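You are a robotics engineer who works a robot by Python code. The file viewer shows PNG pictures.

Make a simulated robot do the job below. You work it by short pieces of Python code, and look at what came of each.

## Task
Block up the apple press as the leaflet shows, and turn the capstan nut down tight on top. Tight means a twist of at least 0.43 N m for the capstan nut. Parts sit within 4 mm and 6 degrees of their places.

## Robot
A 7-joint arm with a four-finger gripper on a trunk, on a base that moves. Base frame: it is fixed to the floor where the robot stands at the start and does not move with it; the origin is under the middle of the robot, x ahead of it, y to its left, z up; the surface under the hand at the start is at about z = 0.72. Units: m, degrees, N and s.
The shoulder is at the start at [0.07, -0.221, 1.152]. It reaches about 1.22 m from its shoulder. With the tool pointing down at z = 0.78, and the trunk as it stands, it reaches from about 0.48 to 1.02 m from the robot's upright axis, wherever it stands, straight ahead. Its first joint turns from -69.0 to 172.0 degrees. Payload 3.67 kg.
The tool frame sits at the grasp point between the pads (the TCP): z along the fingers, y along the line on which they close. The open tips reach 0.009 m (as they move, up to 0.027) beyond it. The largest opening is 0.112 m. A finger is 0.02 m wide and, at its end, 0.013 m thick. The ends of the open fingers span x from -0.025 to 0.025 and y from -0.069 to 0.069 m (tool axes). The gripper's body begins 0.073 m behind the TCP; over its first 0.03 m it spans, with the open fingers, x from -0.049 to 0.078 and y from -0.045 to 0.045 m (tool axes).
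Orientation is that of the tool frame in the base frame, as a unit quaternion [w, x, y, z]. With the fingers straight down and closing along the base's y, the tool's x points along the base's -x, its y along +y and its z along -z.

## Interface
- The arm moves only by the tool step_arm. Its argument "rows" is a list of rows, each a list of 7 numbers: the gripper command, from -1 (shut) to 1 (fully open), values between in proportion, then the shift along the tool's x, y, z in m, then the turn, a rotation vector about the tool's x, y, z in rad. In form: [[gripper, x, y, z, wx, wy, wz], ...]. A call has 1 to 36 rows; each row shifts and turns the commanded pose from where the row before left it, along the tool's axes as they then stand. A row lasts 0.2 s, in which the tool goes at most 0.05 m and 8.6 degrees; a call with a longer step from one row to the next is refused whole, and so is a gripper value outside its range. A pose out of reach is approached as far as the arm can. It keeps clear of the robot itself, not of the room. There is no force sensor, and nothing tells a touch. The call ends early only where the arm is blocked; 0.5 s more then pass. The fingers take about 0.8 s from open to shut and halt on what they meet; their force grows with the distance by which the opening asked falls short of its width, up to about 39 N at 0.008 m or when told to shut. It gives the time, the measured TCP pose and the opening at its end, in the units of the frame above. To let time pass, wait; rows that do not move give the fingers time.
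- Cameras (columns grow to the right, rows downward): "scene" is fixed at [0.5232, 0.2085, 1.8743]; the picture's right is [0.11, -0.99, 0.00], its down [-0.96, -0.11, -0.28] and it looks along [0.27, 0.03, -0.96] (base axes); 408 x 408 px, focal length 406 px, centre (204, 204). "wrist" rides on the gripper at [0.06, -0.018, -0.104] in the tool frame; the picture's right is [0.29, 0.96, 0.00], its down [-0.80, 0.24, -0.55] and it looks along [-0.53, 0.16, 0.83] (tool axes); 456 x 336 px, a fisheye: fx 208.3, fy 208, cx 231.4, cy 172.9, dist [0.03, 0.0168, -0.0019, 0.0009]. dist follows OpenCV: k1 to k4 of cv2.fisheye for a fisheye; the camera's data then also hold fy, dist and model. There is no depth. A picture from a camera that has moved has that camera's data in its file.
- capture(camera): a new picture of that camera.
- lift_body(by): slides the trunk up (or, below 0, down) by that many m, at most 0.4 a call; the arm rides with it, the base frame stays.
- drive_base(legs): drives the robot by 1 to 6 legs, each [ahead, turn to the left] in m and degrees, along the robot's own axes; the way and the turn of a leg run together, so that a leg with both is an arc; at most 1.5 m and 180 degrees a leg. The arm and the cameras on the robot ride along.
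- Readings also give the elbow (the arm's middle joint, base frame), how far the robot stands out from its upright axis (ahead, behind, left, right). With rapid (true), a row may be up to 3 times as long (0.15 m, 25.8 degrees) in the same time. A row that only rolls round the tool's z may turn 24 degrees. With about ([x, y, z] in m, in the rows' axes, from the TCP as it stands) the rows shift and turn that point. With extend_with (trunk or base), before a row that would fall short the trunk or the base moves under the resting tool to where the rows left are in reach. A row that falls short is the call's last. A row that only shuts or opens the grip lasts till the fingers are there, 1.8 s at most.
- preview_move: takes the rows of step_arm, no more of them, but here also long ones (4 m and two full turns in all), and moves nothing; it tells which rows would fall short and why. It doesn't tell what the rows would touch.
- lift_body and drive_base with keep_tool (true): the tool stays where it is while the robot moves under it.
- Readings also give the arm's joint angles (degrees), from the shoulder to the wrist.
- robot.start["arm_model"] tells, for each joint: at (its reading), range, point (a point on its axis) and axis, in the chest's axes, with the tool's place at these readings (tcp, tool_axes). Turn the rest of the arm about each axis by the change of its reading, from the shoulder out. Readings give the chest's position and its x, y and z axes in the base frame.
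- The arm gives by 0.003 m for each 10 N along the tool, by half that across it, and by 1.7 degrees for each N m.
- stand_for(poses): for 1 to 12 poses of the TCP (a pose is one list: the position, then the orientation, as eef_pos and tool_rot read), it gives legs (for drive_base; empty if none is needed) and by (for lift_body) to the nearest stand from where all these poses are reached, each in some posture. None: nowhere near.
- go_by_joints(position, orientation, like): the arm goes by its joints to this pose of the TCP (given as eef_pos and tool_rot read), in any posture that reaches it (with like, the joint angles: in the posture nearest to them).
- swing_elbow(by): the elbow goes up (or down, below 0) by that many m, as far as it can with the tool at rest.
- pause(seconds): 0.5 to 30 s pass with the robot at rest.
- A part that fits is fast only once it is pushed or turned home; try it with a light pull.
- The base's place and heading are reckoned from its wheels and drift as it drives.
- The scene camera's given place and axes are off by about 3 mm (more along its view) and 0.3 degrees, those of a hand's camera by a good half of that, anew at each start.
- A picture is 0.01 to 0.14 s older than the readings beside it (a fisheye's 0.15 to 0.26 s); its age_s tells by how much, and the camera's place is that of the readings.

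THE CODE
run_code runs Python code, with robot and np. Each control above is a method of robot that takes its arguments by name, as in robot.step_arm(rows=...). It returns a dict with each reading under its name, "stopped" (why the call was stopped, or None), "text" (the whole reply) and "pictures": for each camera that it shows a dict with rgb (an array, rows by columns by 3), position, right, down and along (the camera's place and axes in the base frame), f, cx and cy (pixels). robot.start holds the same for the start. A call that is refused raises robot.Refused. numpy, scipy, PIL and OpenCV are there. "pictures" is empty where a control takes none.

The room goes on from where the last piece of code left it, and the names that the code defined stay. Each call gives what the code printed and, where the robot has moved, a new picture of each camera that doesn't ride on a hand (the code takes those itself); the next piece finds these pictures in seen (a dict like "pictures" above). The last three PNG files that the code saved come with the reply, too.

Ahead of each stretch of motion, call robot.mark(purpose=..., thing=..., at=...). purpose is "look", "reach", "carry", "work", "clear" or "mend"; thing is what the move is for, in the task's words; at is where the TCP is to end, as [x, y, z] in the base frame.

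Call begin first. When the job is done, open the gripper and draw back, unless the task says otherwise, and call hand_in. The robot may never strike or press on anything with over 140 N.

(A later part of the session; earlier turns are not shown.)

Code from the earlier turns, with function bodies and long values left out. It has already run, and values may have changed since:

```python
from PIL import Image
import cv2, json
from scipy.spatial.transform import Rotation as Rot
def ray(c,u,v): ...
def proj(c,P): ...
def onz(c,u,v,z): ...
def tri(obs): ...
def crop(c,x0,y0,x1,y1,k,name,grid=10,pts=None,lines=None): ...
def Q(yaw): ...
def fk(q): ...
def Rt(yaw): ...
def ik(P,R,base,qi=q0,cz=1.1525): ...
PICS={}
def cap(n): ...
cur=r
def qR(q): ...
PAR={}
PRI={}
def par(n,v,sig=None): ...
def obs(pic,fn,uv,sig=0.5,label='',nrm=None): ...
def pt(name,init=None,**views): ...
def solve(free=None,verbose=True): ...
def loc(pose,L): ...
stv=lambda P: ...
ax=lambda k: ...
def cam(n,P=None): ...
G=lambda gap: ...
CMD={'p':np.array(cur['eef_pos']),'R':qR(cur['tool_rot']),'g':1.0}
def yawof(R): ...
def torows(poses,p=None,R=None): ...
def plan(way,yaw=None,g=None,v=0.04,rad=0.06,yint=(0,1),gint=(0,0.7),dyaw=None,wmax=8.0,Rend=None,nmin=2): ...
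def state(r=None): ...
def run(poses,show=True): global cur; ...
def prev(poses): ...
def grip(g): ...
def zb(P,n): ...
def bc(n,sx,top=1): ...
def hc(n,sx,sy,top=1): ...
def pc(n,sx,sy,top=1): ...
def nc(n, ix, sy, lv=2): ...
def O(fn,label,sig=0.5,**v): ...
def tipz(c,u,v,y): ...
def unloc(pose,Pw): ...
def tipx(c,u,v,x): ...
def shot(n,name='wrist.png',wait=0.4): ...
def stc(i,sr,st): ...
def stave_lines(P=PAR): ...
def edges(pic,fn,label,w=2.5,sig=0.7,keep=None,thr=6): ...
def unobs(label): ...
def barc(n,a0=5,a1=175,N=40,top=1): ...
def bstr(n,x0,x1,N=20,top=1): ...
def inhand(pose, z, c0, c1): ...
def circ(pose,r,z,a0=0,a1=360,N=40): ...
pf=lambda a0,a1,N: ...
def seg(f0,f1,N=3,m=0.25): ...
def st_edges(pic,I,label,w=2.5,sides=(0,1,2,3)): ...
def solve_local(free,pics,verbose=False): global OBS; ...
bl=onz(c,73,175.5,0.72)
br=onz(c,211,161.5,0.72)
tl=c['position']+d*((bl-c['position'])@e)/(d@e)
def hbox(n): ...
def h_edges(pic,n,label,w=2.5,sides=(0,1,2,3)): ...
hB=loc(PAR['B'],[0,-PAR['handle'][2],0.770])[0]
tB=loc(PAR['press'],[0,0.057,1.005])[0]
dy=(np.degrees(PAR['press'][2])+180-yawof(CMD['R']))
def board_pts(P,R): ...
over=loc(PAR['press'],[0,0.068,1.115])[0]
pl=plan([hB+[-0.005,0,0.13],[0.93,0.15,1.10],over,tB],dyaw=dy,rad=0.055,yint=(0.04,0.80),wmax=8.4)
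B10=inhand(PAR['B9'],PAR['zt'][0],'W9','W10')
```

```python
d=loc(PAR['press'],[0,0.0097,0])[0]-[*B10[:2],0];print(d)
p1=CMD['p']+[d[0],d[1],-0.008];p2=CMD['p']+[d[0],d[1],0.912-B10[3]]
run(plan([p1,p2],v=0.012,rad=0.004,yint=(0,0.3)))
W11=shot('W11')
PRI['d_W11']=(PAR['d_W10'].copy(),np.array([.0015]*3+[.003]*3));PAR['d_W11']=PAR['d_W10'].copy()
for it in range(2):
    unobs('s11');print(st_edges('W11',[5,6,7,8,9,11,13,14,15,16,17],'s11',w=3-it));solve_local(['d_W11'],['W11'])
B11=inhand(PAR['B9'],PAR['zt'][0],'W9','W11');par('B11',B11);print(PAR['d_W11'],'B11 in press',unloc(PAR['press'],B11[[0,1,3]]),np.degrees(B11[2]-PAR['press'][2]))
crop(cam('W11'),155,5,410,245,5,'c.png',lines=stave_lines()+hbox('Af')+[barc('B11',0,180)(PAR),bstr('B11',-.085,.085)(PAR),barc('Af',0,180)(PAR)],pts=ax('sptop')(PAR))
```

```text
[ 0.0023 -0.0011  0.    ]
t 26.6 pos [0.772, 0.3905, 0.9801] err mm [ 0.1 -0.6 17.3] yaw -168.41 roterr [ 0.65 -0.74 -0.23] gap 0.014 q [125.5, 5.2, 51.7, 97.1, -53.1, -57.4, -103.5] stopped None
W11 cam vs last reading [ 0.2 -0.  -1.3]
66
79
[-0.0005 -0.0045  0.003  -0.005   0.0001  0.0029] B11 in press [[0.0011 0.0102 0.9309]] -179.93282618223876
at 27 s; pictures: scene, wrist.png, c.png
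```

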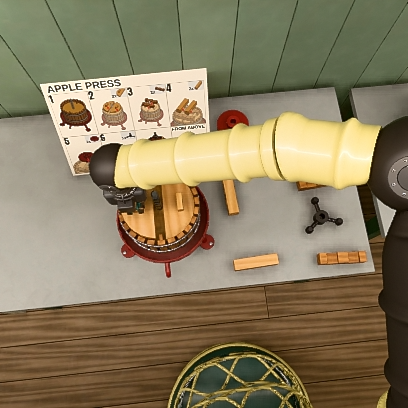

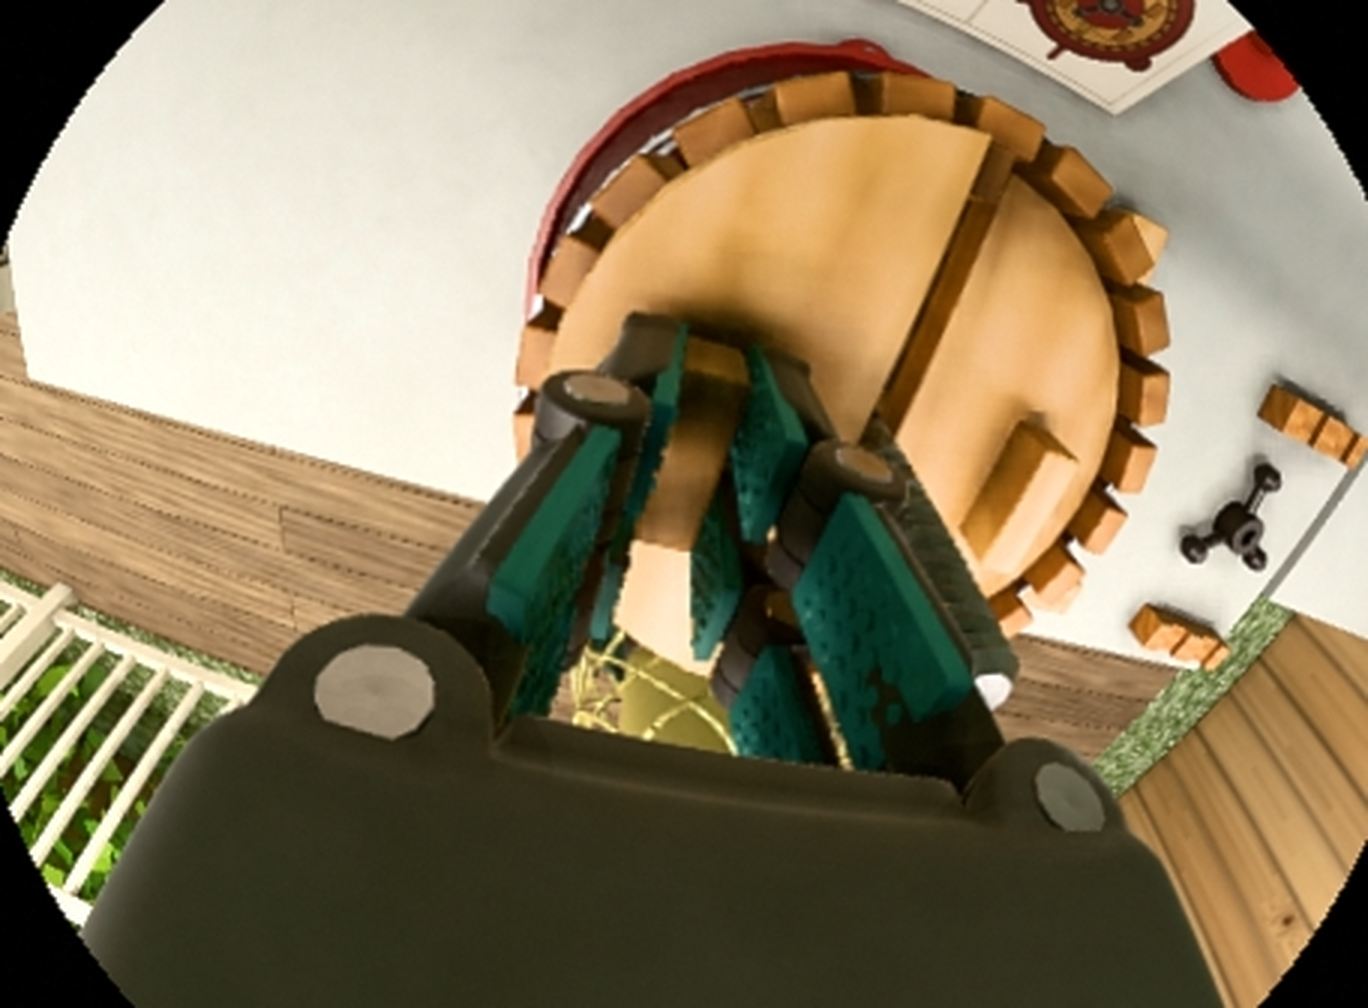

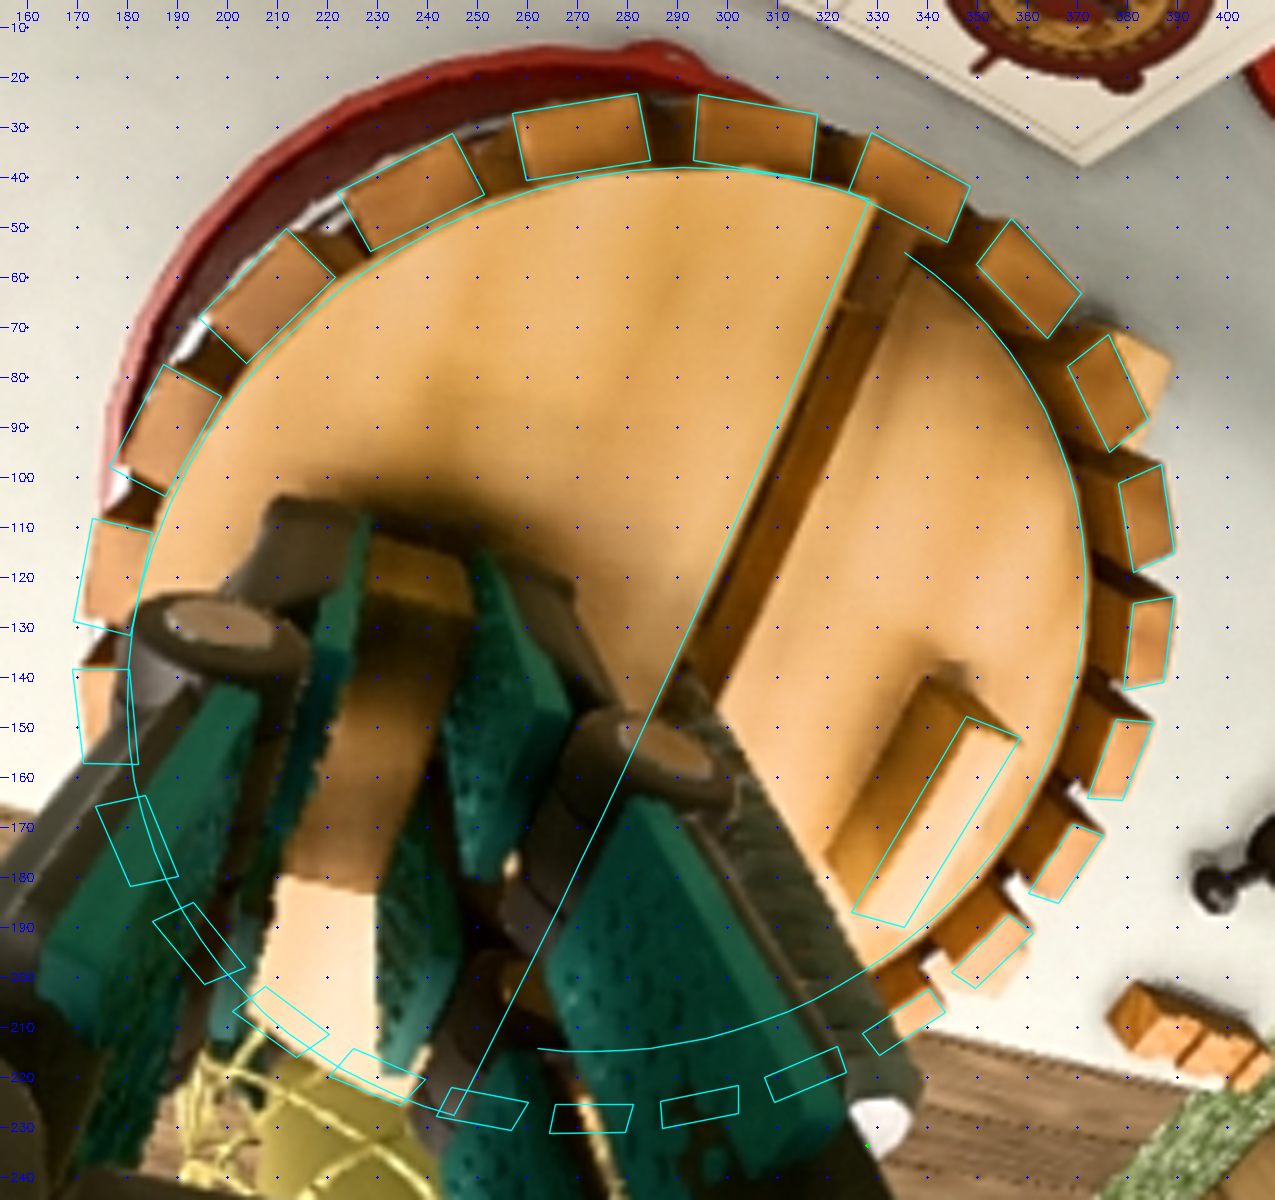

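```python
PRI['d_W11']=(PAR['d_W10'].copy(),np.array([.003]*3+[.01]*3))
O(ax('sptop'),'top',0.5,W11=(330.5,229.5))
for n in('W10','W11'):
    unobs('a'+n);edges(n,barc('Af',100,175,16),'a'+n,w=2);h_edges(n,'Af','a'+n,w=2,sides=(1,3))
for it in range(2):
    unobs('s11');print(st_edges('W11',[5,6,7,8,9,11,13,14,15,16,17],'s11',w=2));solve_local(['d_W11'],['W11'])
print(PAR['d_W11'])
PAR['B11']=inhand(PAR['B9'],PAR['zt'][0],'W9','W11');print('rigid',unloc(PAR['press'],PAR['B11'][[0,1,3]]))
for it in range(2):
    unobs('e11');edges('W11',barc('B11',3,72,20),'e11');edges('W11',bstr('B11',-.08,-.005),'e11');edges('W11',barc('B11',135,165,8),'e11');h_edges('W11','B11','e11',sides=(2,));solve_local(['B11'],['W11'])
print('free',unloc(PAR['press'],PAR['B11'][[0,1,3]]),np.degrees(PAR['B11'][2]-PAR['press'][2]))
crop(cam('W11'),155,5,410,245,5,'c.png',lines=stave_lines()+hbox('Af')+[barc('B11',0,180)(PAR),bstr('B11',-.085,.085)(PAR),barc('Af',0,180)(PAR)],pts=ax('sptop')(PAR))
PICS['S11']=seen['scene']
crop(cam('S11'),110,170,210,260,12,'a.png',lines=stave_lines()+[barc('B11',0,180)(PAR),bstr('B11',-.085,.085)(PAR),barc('Af',0,180)(PAR)])
crop(cam('S11'),110,170,210,260,12,'b.png',grid=0)
```

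```text
80
81
[-0.0014 -0.0043  0.0026  0.0001 -0.0152 -0.0009]
rigid [[0.001  0.0108 0.9305]]
free [[0.001  0.0111 0.9316]] -181.6159126543
at 27 s; pictures: c.png, a.png, b.png
```

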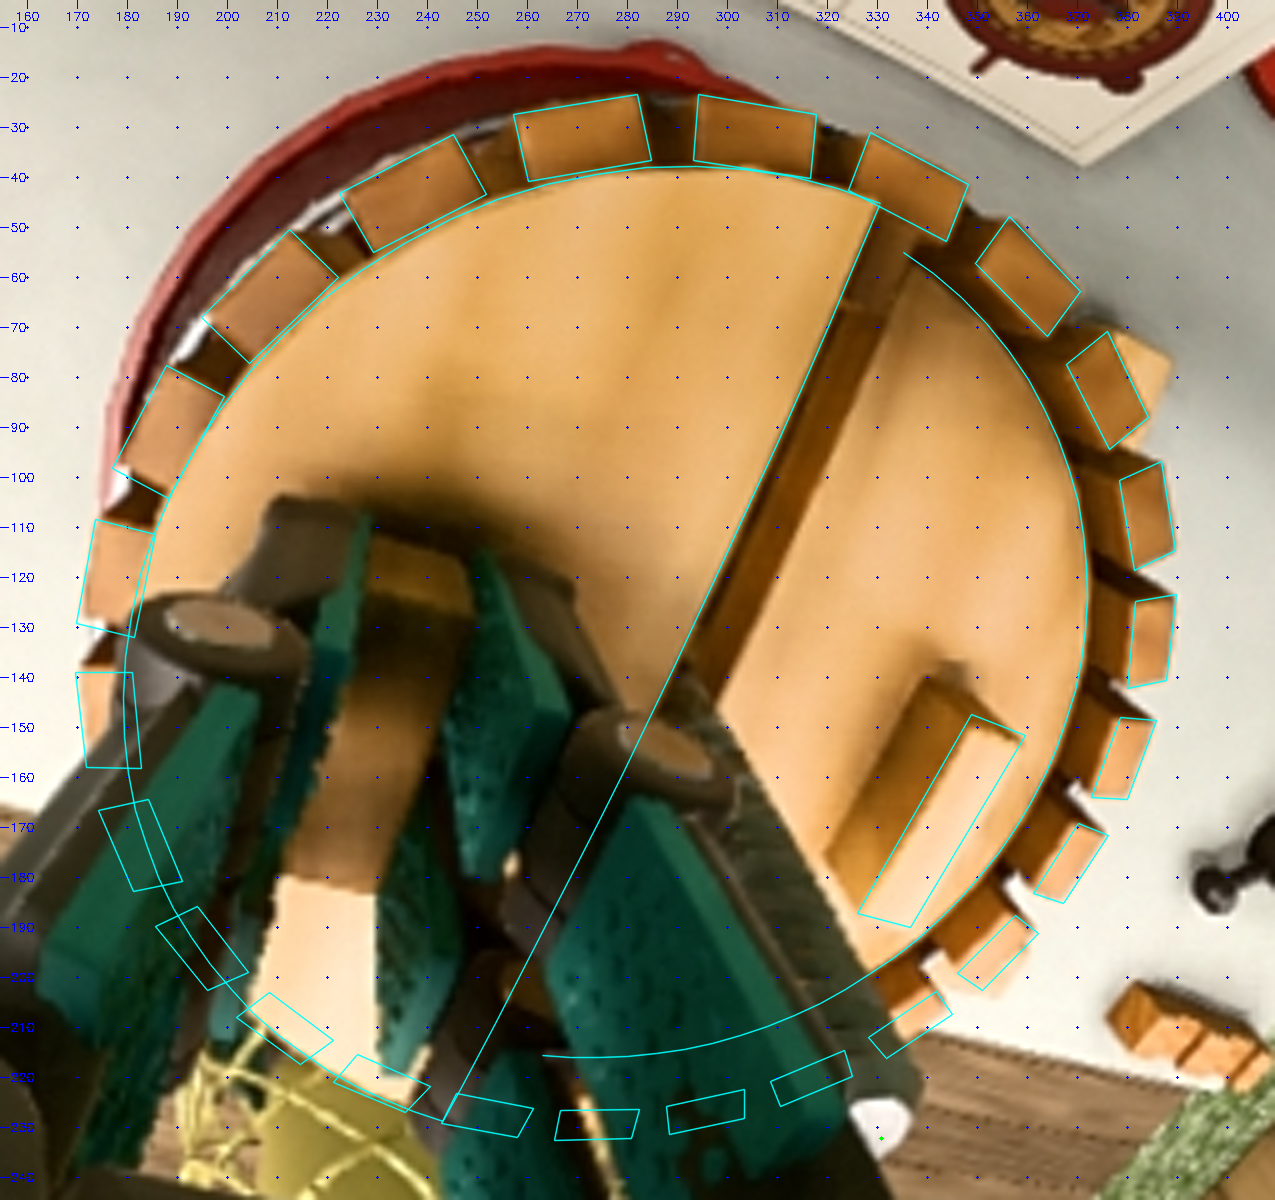

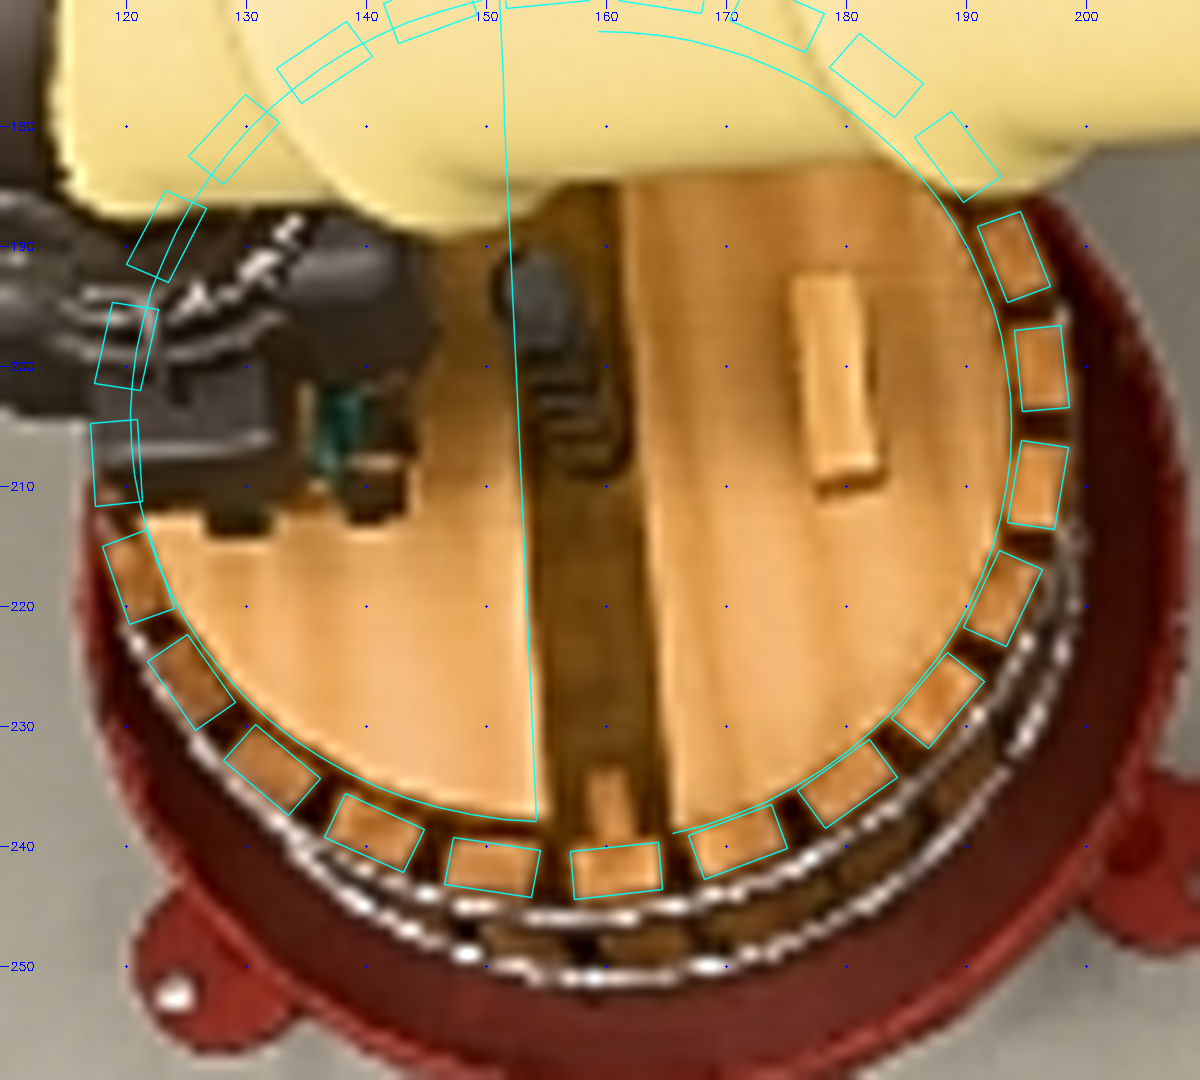

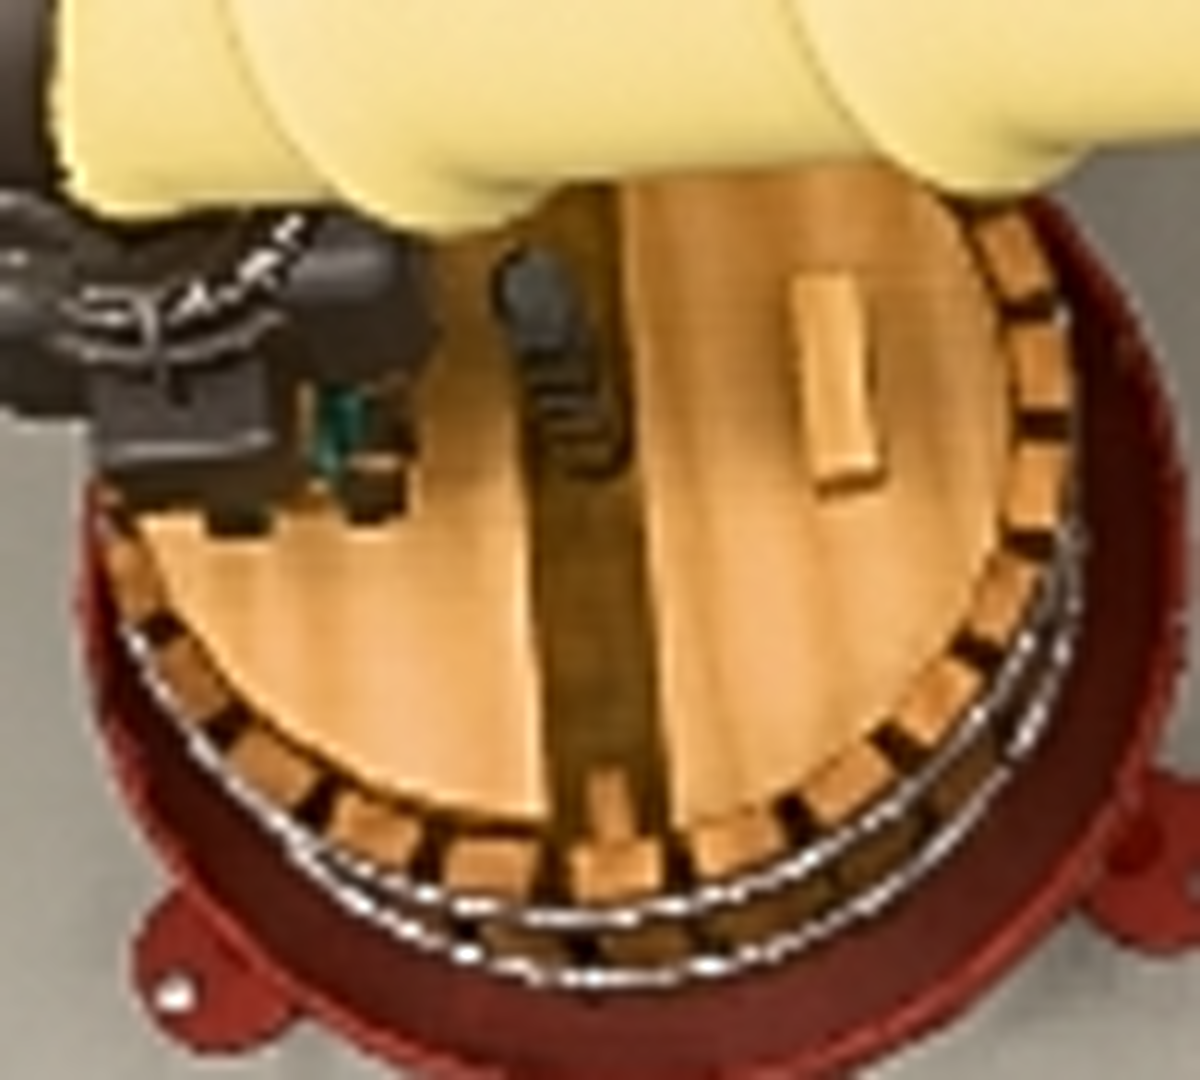

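```python
robot.mark(purpose='mend',thing='second half board',at=[0.771,0.389,0.958])
Rp=Rot.from_euler('z',PAR['press'][2]).as_matrix()
p=CMD['p']
run(plan([p+[0,0,0.020],p+[0,0,0.024]+Rp@[-0.001,-0.0018,0]],v=0.012,rad=0.002))
W12=shot('W12')
PRI['d_W12']=(PAR['d_W10'].copy(),np.array([.002]*3+[.004]*3));PAR['d_W12']=PAR['d_W10'].copy()
for it in range(3):
    unobs('s12');st_edges('W12',[5,6,7,8,9,11,13,14,15,16,17],'s12',w=3-it*.5);edges('W12',barc('Af',100,175,16),'s12',w=2);h_edges('W12','Af','s12',w=2,sides=(1,3));solve_local(['d_W12'],['W12'])
B12=inhand(PAR['B9'],PAR['zt'][0],'W9','W12');par('B12',B12);print(PAR['d_W12'],'rigid',unloc(PAR['press'],B12[[0,1,3]]),np.degrees(B12[2]-PAR['press'][2]))
for it in range(2):
    unobs('e12');edges('W12',barc('B12',3,72,20),'e12');edges('W12',bstr('B12',-.08,-.005),'e12');edges('W12',barc('B12',135,165,8),'e12');h_edges('W12','B12','e12',sides=(2,));solve_local(['B12'],['W12'])
print('free',unloc(PAR['press'],PAR['B12'][[0,1,3]]),np.degrees(PAR['B12'][2]-PAR['press'][2]))
crop(cam('W12'),155,5,410,245,5,'c.png',lines=stave_lines()+hbox('Af')+[barc('B12',0,180)(PAR),bstr('B12',-.085,.085)(PAR),barc('Af',0,180)(PAR)],pts=ax('sptop')(PAR))
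```

```text
t 27.7 pos [0.772, 0.39, 0.9864] err mm [ 0.7  0.9 -0.4] yaw -168.41 roterr [-0.19 -0.37 -0.23] gap 0.014 q [126.2, 5.3, 51.8, 97.2, -52.2, -58.4, -103.8] stopped None
W12 cam vs last reading [-1.1 -0.1  0.6]
[-0.0006 -0.0045 -0.0018 -0.0051 -0.0102 -0.0028] rigid [[-0.0004  0.0094  0.9348]] -180.20041630408699
free [[-0.0008  0.0099  0.933 ]] -177.02759136957553
at 28 s; pictures: scene, wrist.png, c.png
```

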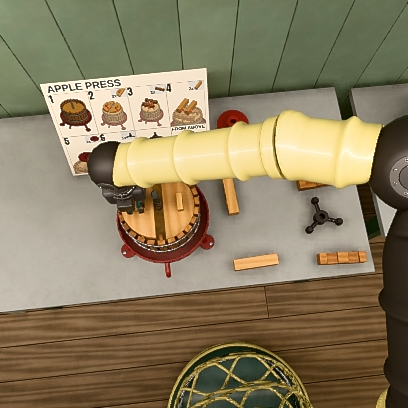

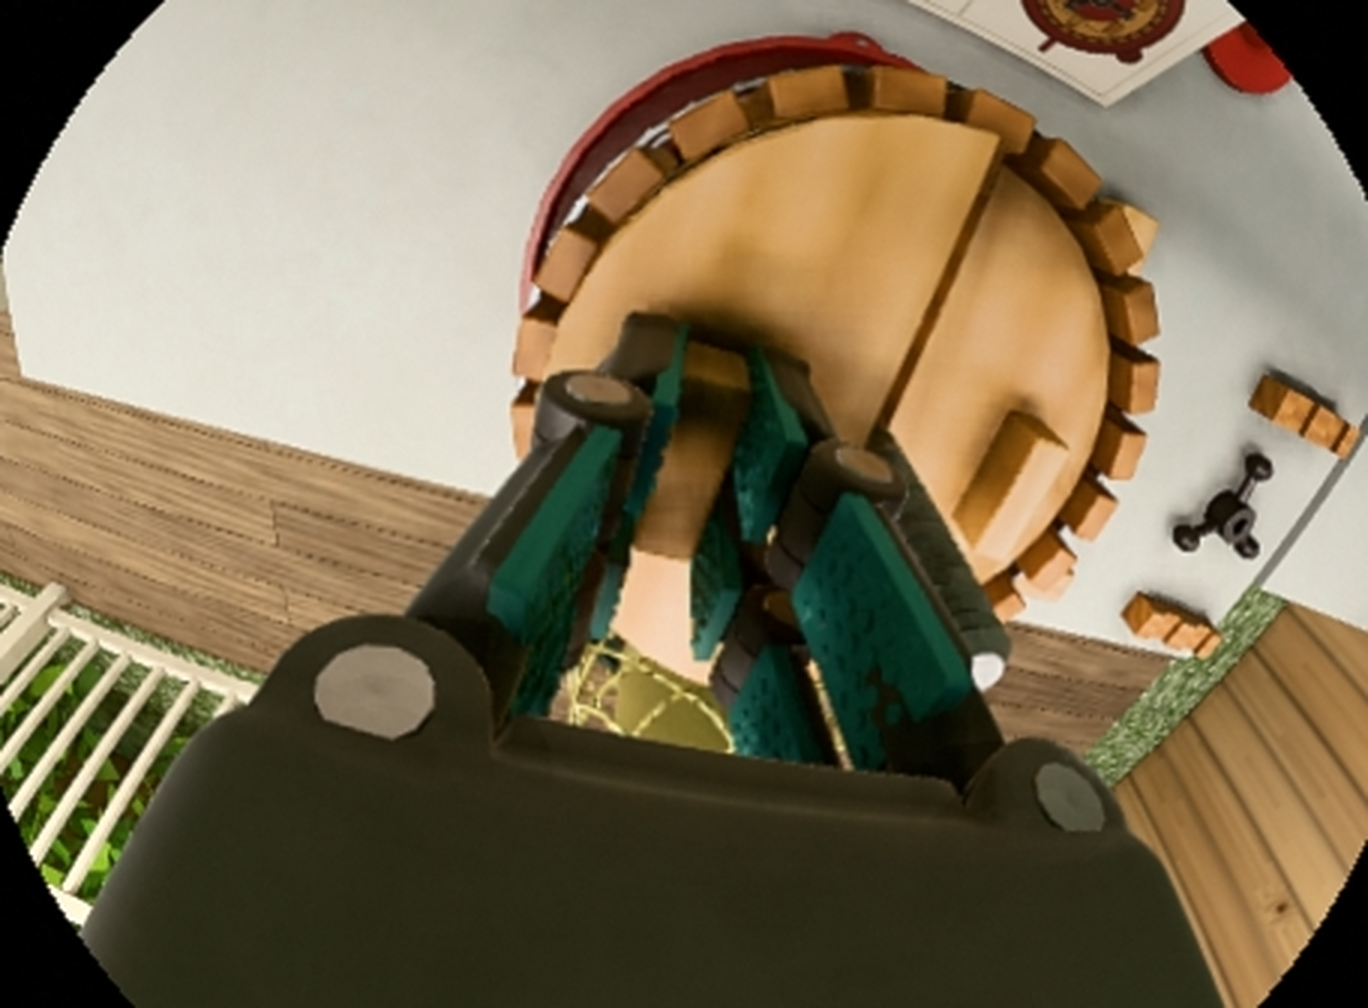

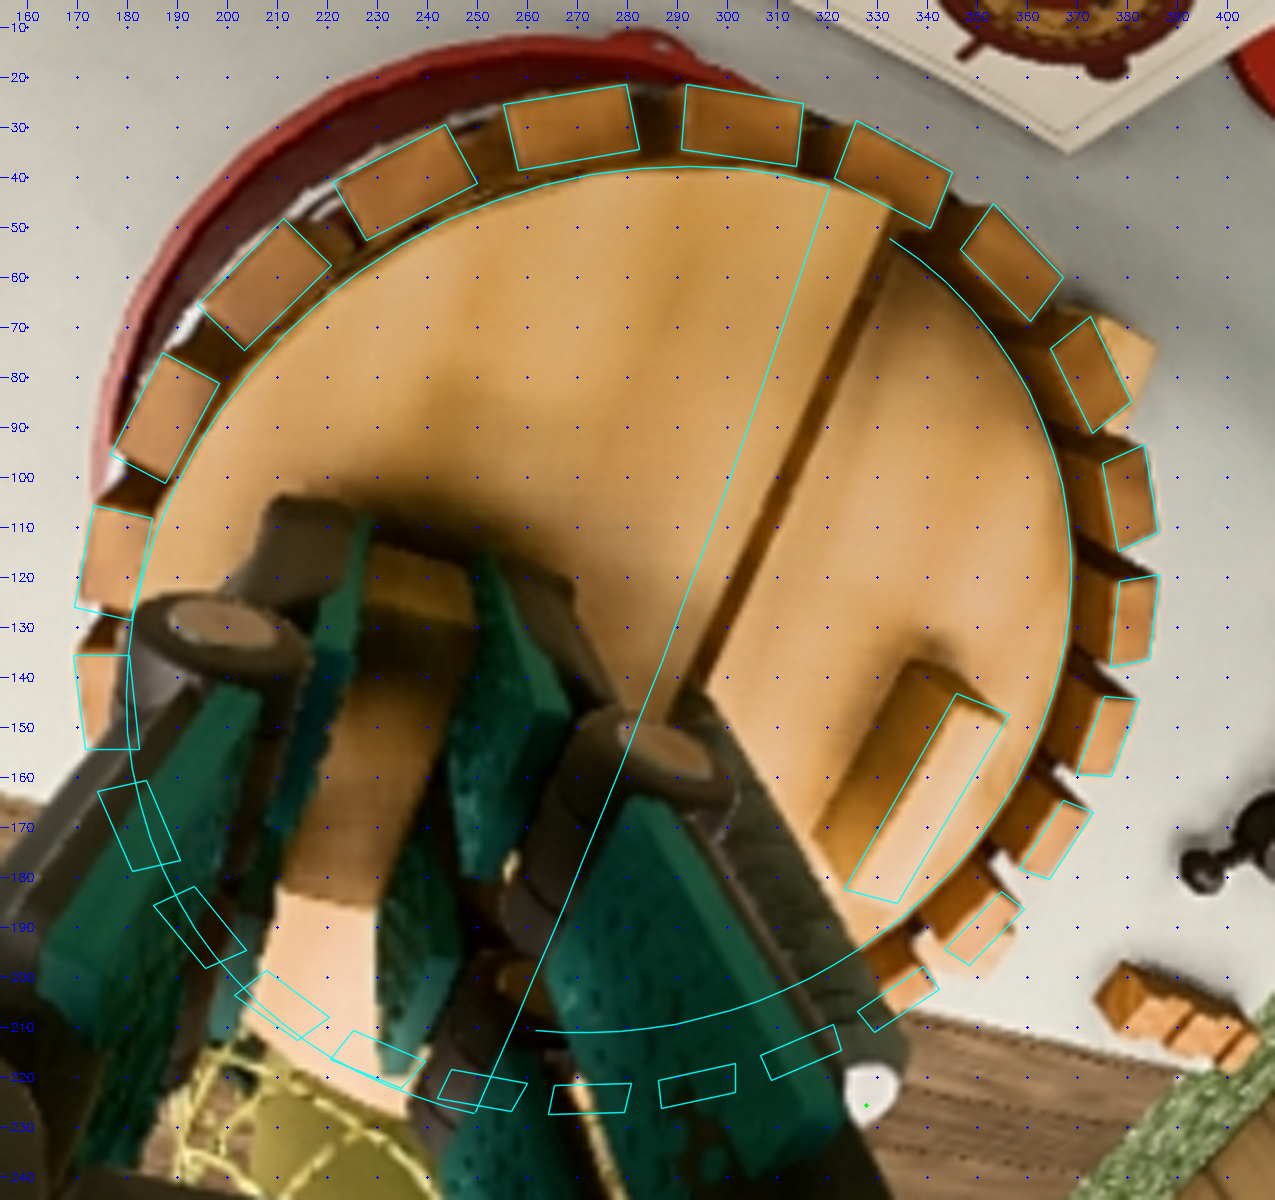

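```python
unobs('e12');PAR['B12']=B12+[0,0,0,0.003]
O(bc('B12',-1),'c12',0.3,W12=(333,45.3))
for it in range(3):
    unobs('e12');edges('W12',barc('B12',3,72,20),'e12',w=2);edges('W12',bstr('B12',-.08,-.005),'e12');edges('W12',barc('B12',135,165,8),'e12');h_edges('W12','B12','e12',sides=(2,));solve_local(['B12'],['W12'])
print('free',unloc(PAR['press'],PAR['B12'][[0,1,3]]),np.degrees(PAR['B12'][2]-PAR['press'][2]))
crop(cam('W12'),155,5,410,245,5,'c.png',lines=stave_lines()+hbox('B12')+[barc('B12',0,180)(PAR),bstr('B12',-.085,.085)(PAR),barc('Af',0,180)(PAR)],pts=ax('sptop')(PAR))
PICS['S12']=seen['scene']
crop(cam('S12'),110,170,210,260,12,'a.png',lines=stave_lines()+[barc('B12',0,180)(PAR),bstr('B12',-.085,.085)(PAR),barc('Af',0,180)(PAR),bstr('Af',-.085,.085)(PAR)])
```

```text
free [[-0.0005  0.01    0.9401]] -181.2213942039198
at 28 s; pictures: c.png, a.png
```

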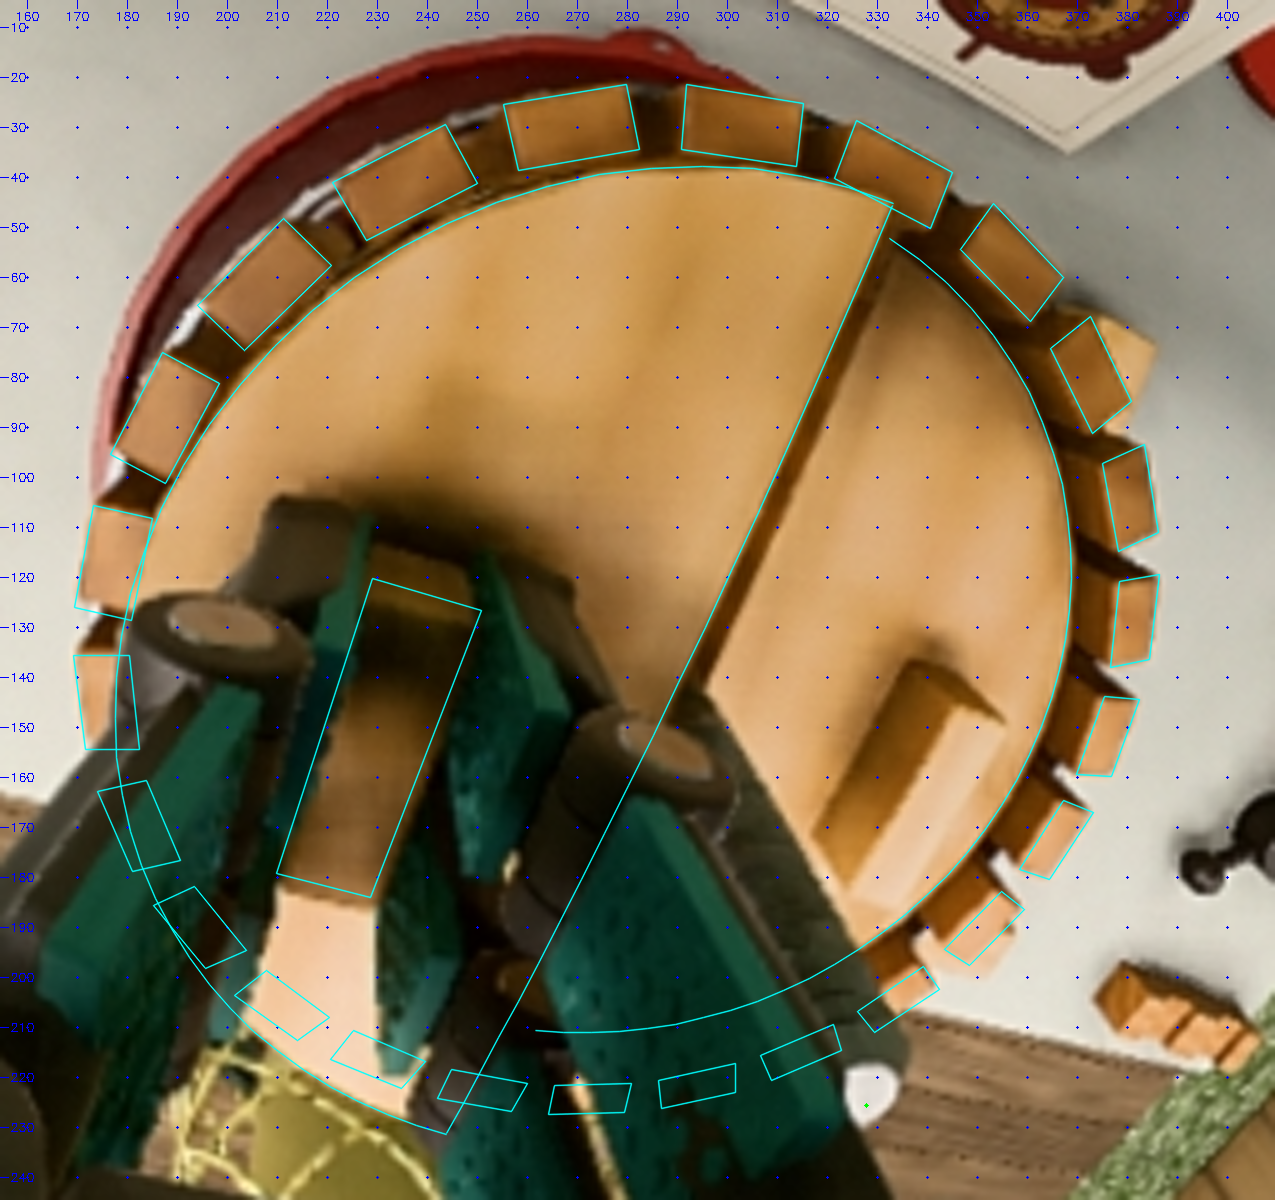

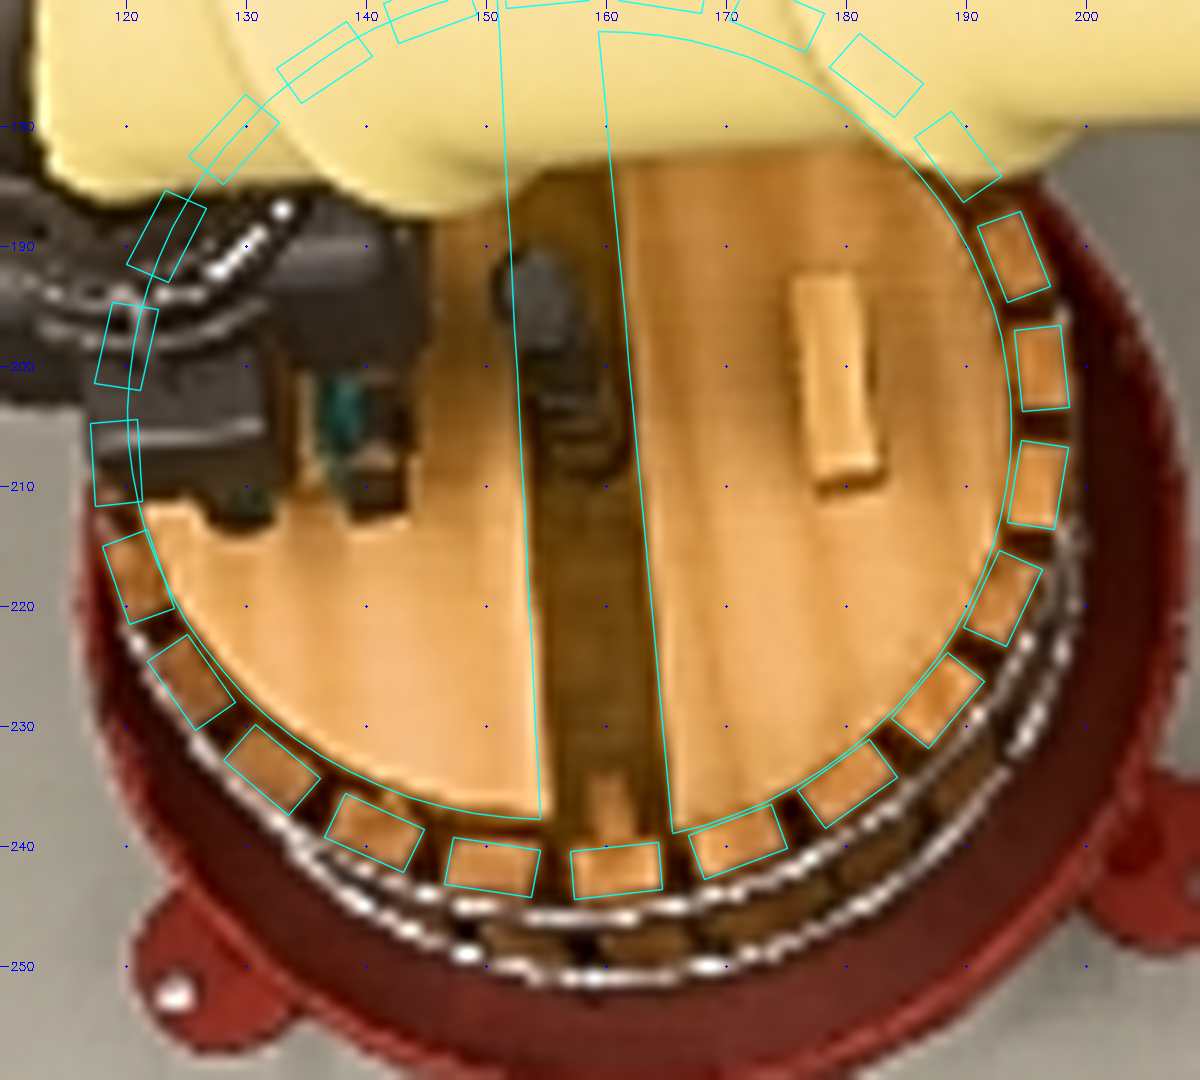

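```python
p=CMD['p'];sh=Rp@[0.0002,-0.0012,0]
run(plan([p+sh+[0,0,-0.001],p+sh+[0,0,-0.011]],v=0.005,rad=0.001,dyaw=0.6,yint=(0,0.2)))
if cur['eef_pos'][2]-CMD['p'][2]<0.0025:
    run(plan([p+sh+[0,0,-0.0345]],v=0.010))
W13=shot('W13')
def fitcam(n,ref,I,extra=None):
    PRI['d_'+n]=(PAR['d_'+ref].copy(),np.array([.002]*3+[.004]*3));PAR['d_'+n]=PAR['d_'+ref].copy()
    for it in range(3):
        unobs('s'+n);st_edges(n,I,'s'+n,w=3.5-it*.75)
        if extra: extra(n,'s'+n)
        solve_local(['d_'+n],[n])
    print('d_'+n,PAR['d_'+n])
fitcam('W13','W12',[4,5,6,7,8,9,10,11,13,14,15,16,17],lambda n,l:(edges(n,barc('Af',100,175,16),l,w=2),h_edges(n,'Af',l,w=2,sides=(1,3))))
B13=inhand(PAR['B12'][:3],PAR['B12'][3],'W12','W13');par('B13',B13);print('rigid',unloc(PAR['press'],B13[[0,1,3]]),np.degrees(B13[2]-PAR['press'][2]))
crop(cam('W13'),145,0,420,255,4,'c.png',lines=stave_lines()+hbox('B13')+[barc('B13',0,180)(PAR),bstr('B13',-.085,.085)(PAR),barc('Af',0,180)(PAR)],pts=ax('sptop')(PAR))
```

```text
t 29.0 pos [0.7712, 0.3884, 0.9751] err mm [-0.5  0.4 -0.7] yaw -167.71 roterr [-0.06 -0.47 -0.13] gap 0.014 q [125.5, 5.2, 51.4, 97.4, -52.9, -57.6, -104.3] stopped None
t 30.1 pos [0.7725, 0.3882, 0.951] err mm [ 0.8  0.2 -1.3] yaw -167.71 roterr [-0.06 -0.47 -0.13] gap 0.014 q [124.3, 4.5, 50.2, 97.5, -53.8, -55.7, -103.8] stopped None
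W13 cam vs last reading [-0.4  1.5  0.5]
d_W13 [-0.0004 -0.0051  0.0011 -0.0068 -0.0069 -0.0042]
rigid [[0.0012 0.0085 0.9077]] -180.3535983910913
at 30 s; pictures: scene, wrist.png, c.png
```

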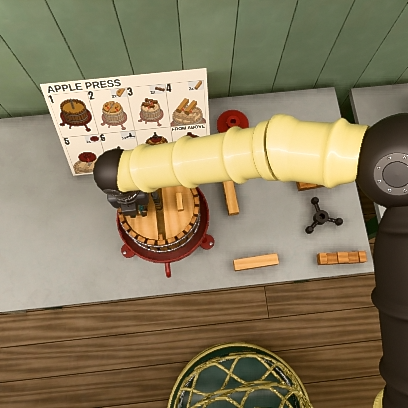

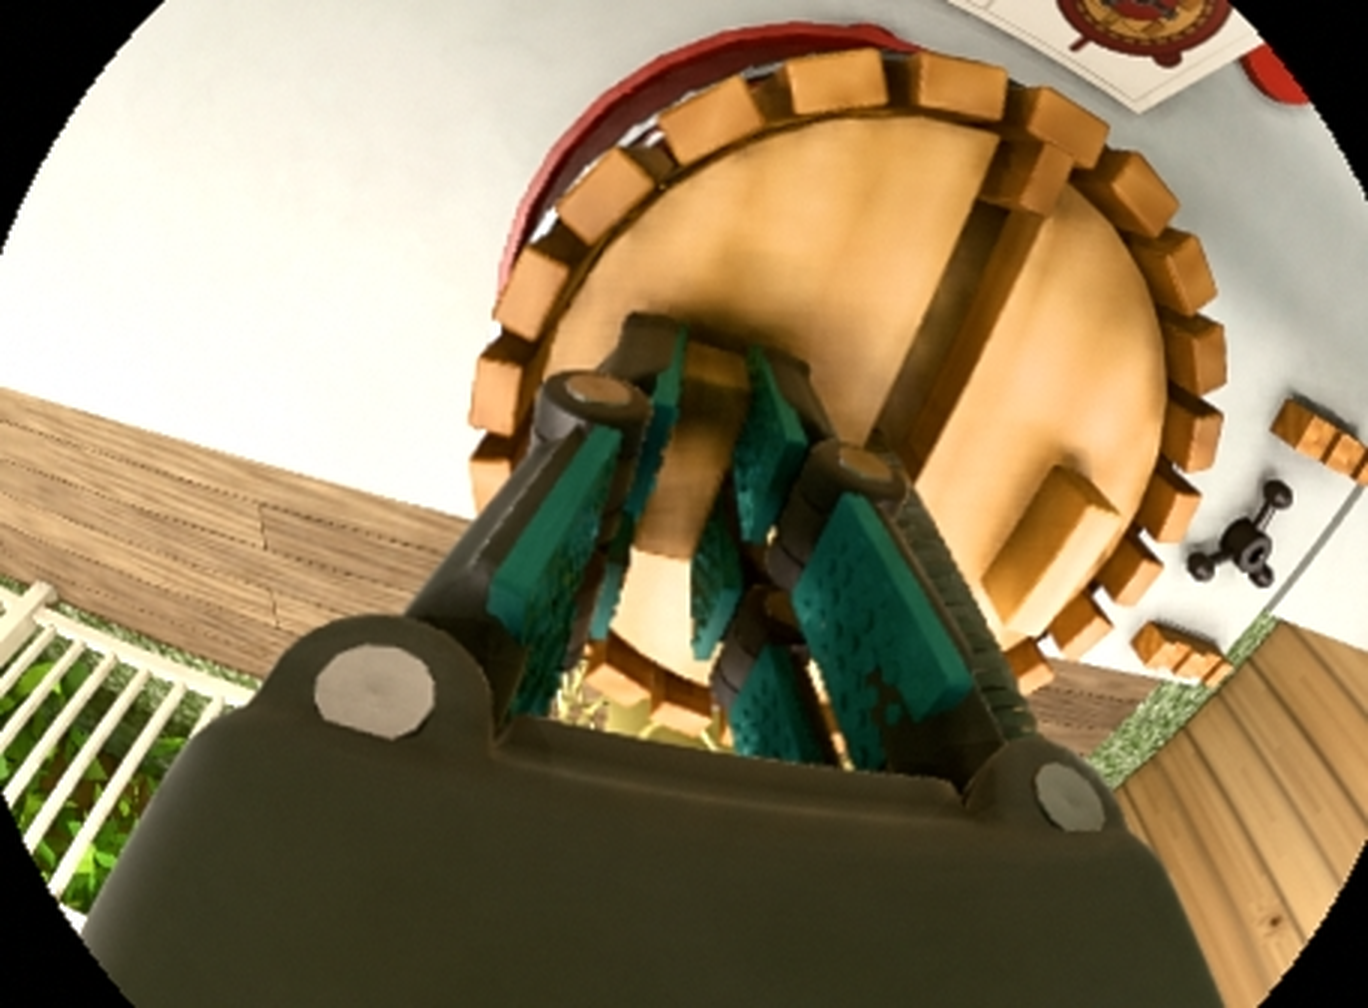

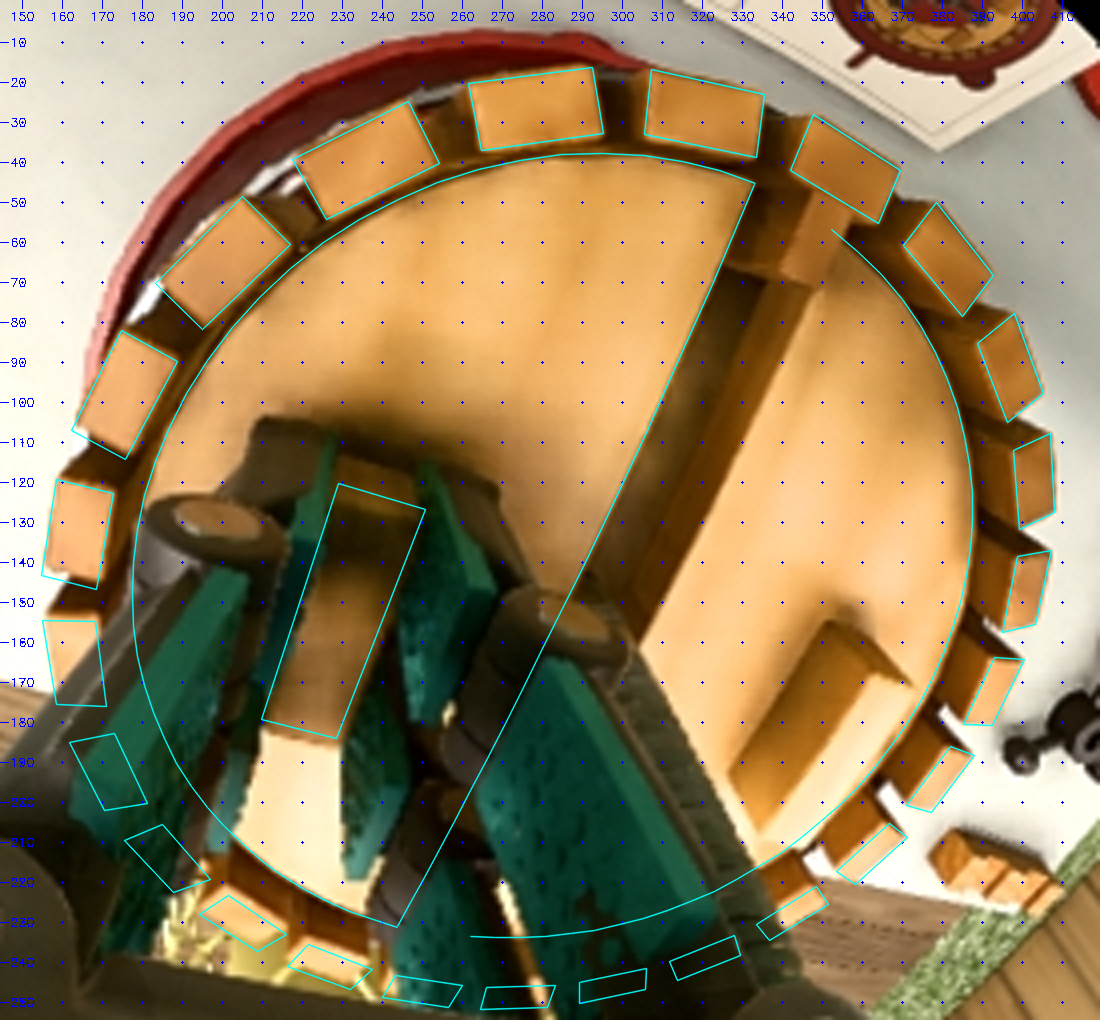

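```python
robot.mark(purpose='carry',thing='second half board',at=[0.771,0.389,0.949])
run(plan([CMD['p']+Rp@[-0.0005,0.0005,-0.0025]],v=0.004,nmin=1))
robot.mark(purpose='clear',thing='second half board',at=[0.771,0.389,1.0])
grip(G(0.026))
W14=shot('W14')
fitcam('W14','W13',[4,5,6,7,8,9,10,11,13,14,15,16,17],lambda n,l:(edges(n,barc('Af',100,175,16),l,w=2),h_edges(n,'Af',l,w=2,sides=(1,3))))
par('Bf',inhand(PAR['B12'][:3],PAR['B12'][3],'W12','W14'))
for it in range(3):
    unobs('e14');edges('W14',barc('Bf',3,65,20),'e14',w=2);edges('W14',bstr('Bf',-.06,-.005),'e14',w=3);edges('W14',barc('Bf',135,170,8),'e14',w=2);h_edges('W14','Bf','e14',sides=(2,));solve_local(['Bf'],['W14'])
print('B final',unloc(PAR['press'],PAR['Bf'][[0,1,3]]),np.degrees(PAR['Bf'][2]-PAR['press'][2]))
# leaflet plane
def rect(n,a0,a1,b0,b1,res=0.00015):
    ex=(br-bl)/np.linalg.norm(br-bl);ey=(tl-bl)/np.linalg.norm(tl-bl)
    A,B=np.meshgrid(np.arange(a0,a1,res),np.arange(b1,b0,-res));Pw=bl+A[...,None]*ex+B[...,None]*ey
    uv=proj(cam(n),Pw.reshape(-1,3)).reshape(*A.shape,2).astype(np.float32)
    return cv2.remap(PICS[n]['rgb'],uv[...,0],uv[...,1],cv2.INTER_LANCZOS4)
ims=[rect(n,0.305,0.425,0.0,0.125,0.00025) for n in('S0','W0','W1','W11','W12','W13')]
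Image.fromarray(np.vstack([np.hstack(ims[:3]),np.hstack(ims[3:])])).save('a.png')
ims=[rect(n,0.20,0.42,0.125,0.27,0.00025) for n in('S0','W1')]
Image.fromarray(np.vstack(ims)).save('b.png')
```

```text
t 30.6 pos [0.7714, 0.3877, 0.9505] err mm [ 0.3 -0.7  0.7] yaw -167.37 roterr [-0.23 -0.02  0.21] gap 0.014 q [124.1, 4.3, 50.3, 97.3, -53.6, -56.1, -104.1] stopped None
t 31.4 pos [0.7713, 0.3879, 0.9501] err mm [ 0.2 -0.5  0.3] yaw -167.37 roterr [-0.22 -0.14  0.21] gap 0.0254 q [124.1, 4.3, 50.2, 97.3, -53.6, -56.0, -104.1] stopped None
W14 cam vs last reading [-0.7  0.8  0.8]
d_W14 [-0.     -0.0035 -0.0002 -0.0058 -0.0003 -0.0027]
B final [[-0.0006  0.0106  0.9062]] -178.8822441887419
at 31 s; pictures: scene, wrist.png, a.png, b.png
```

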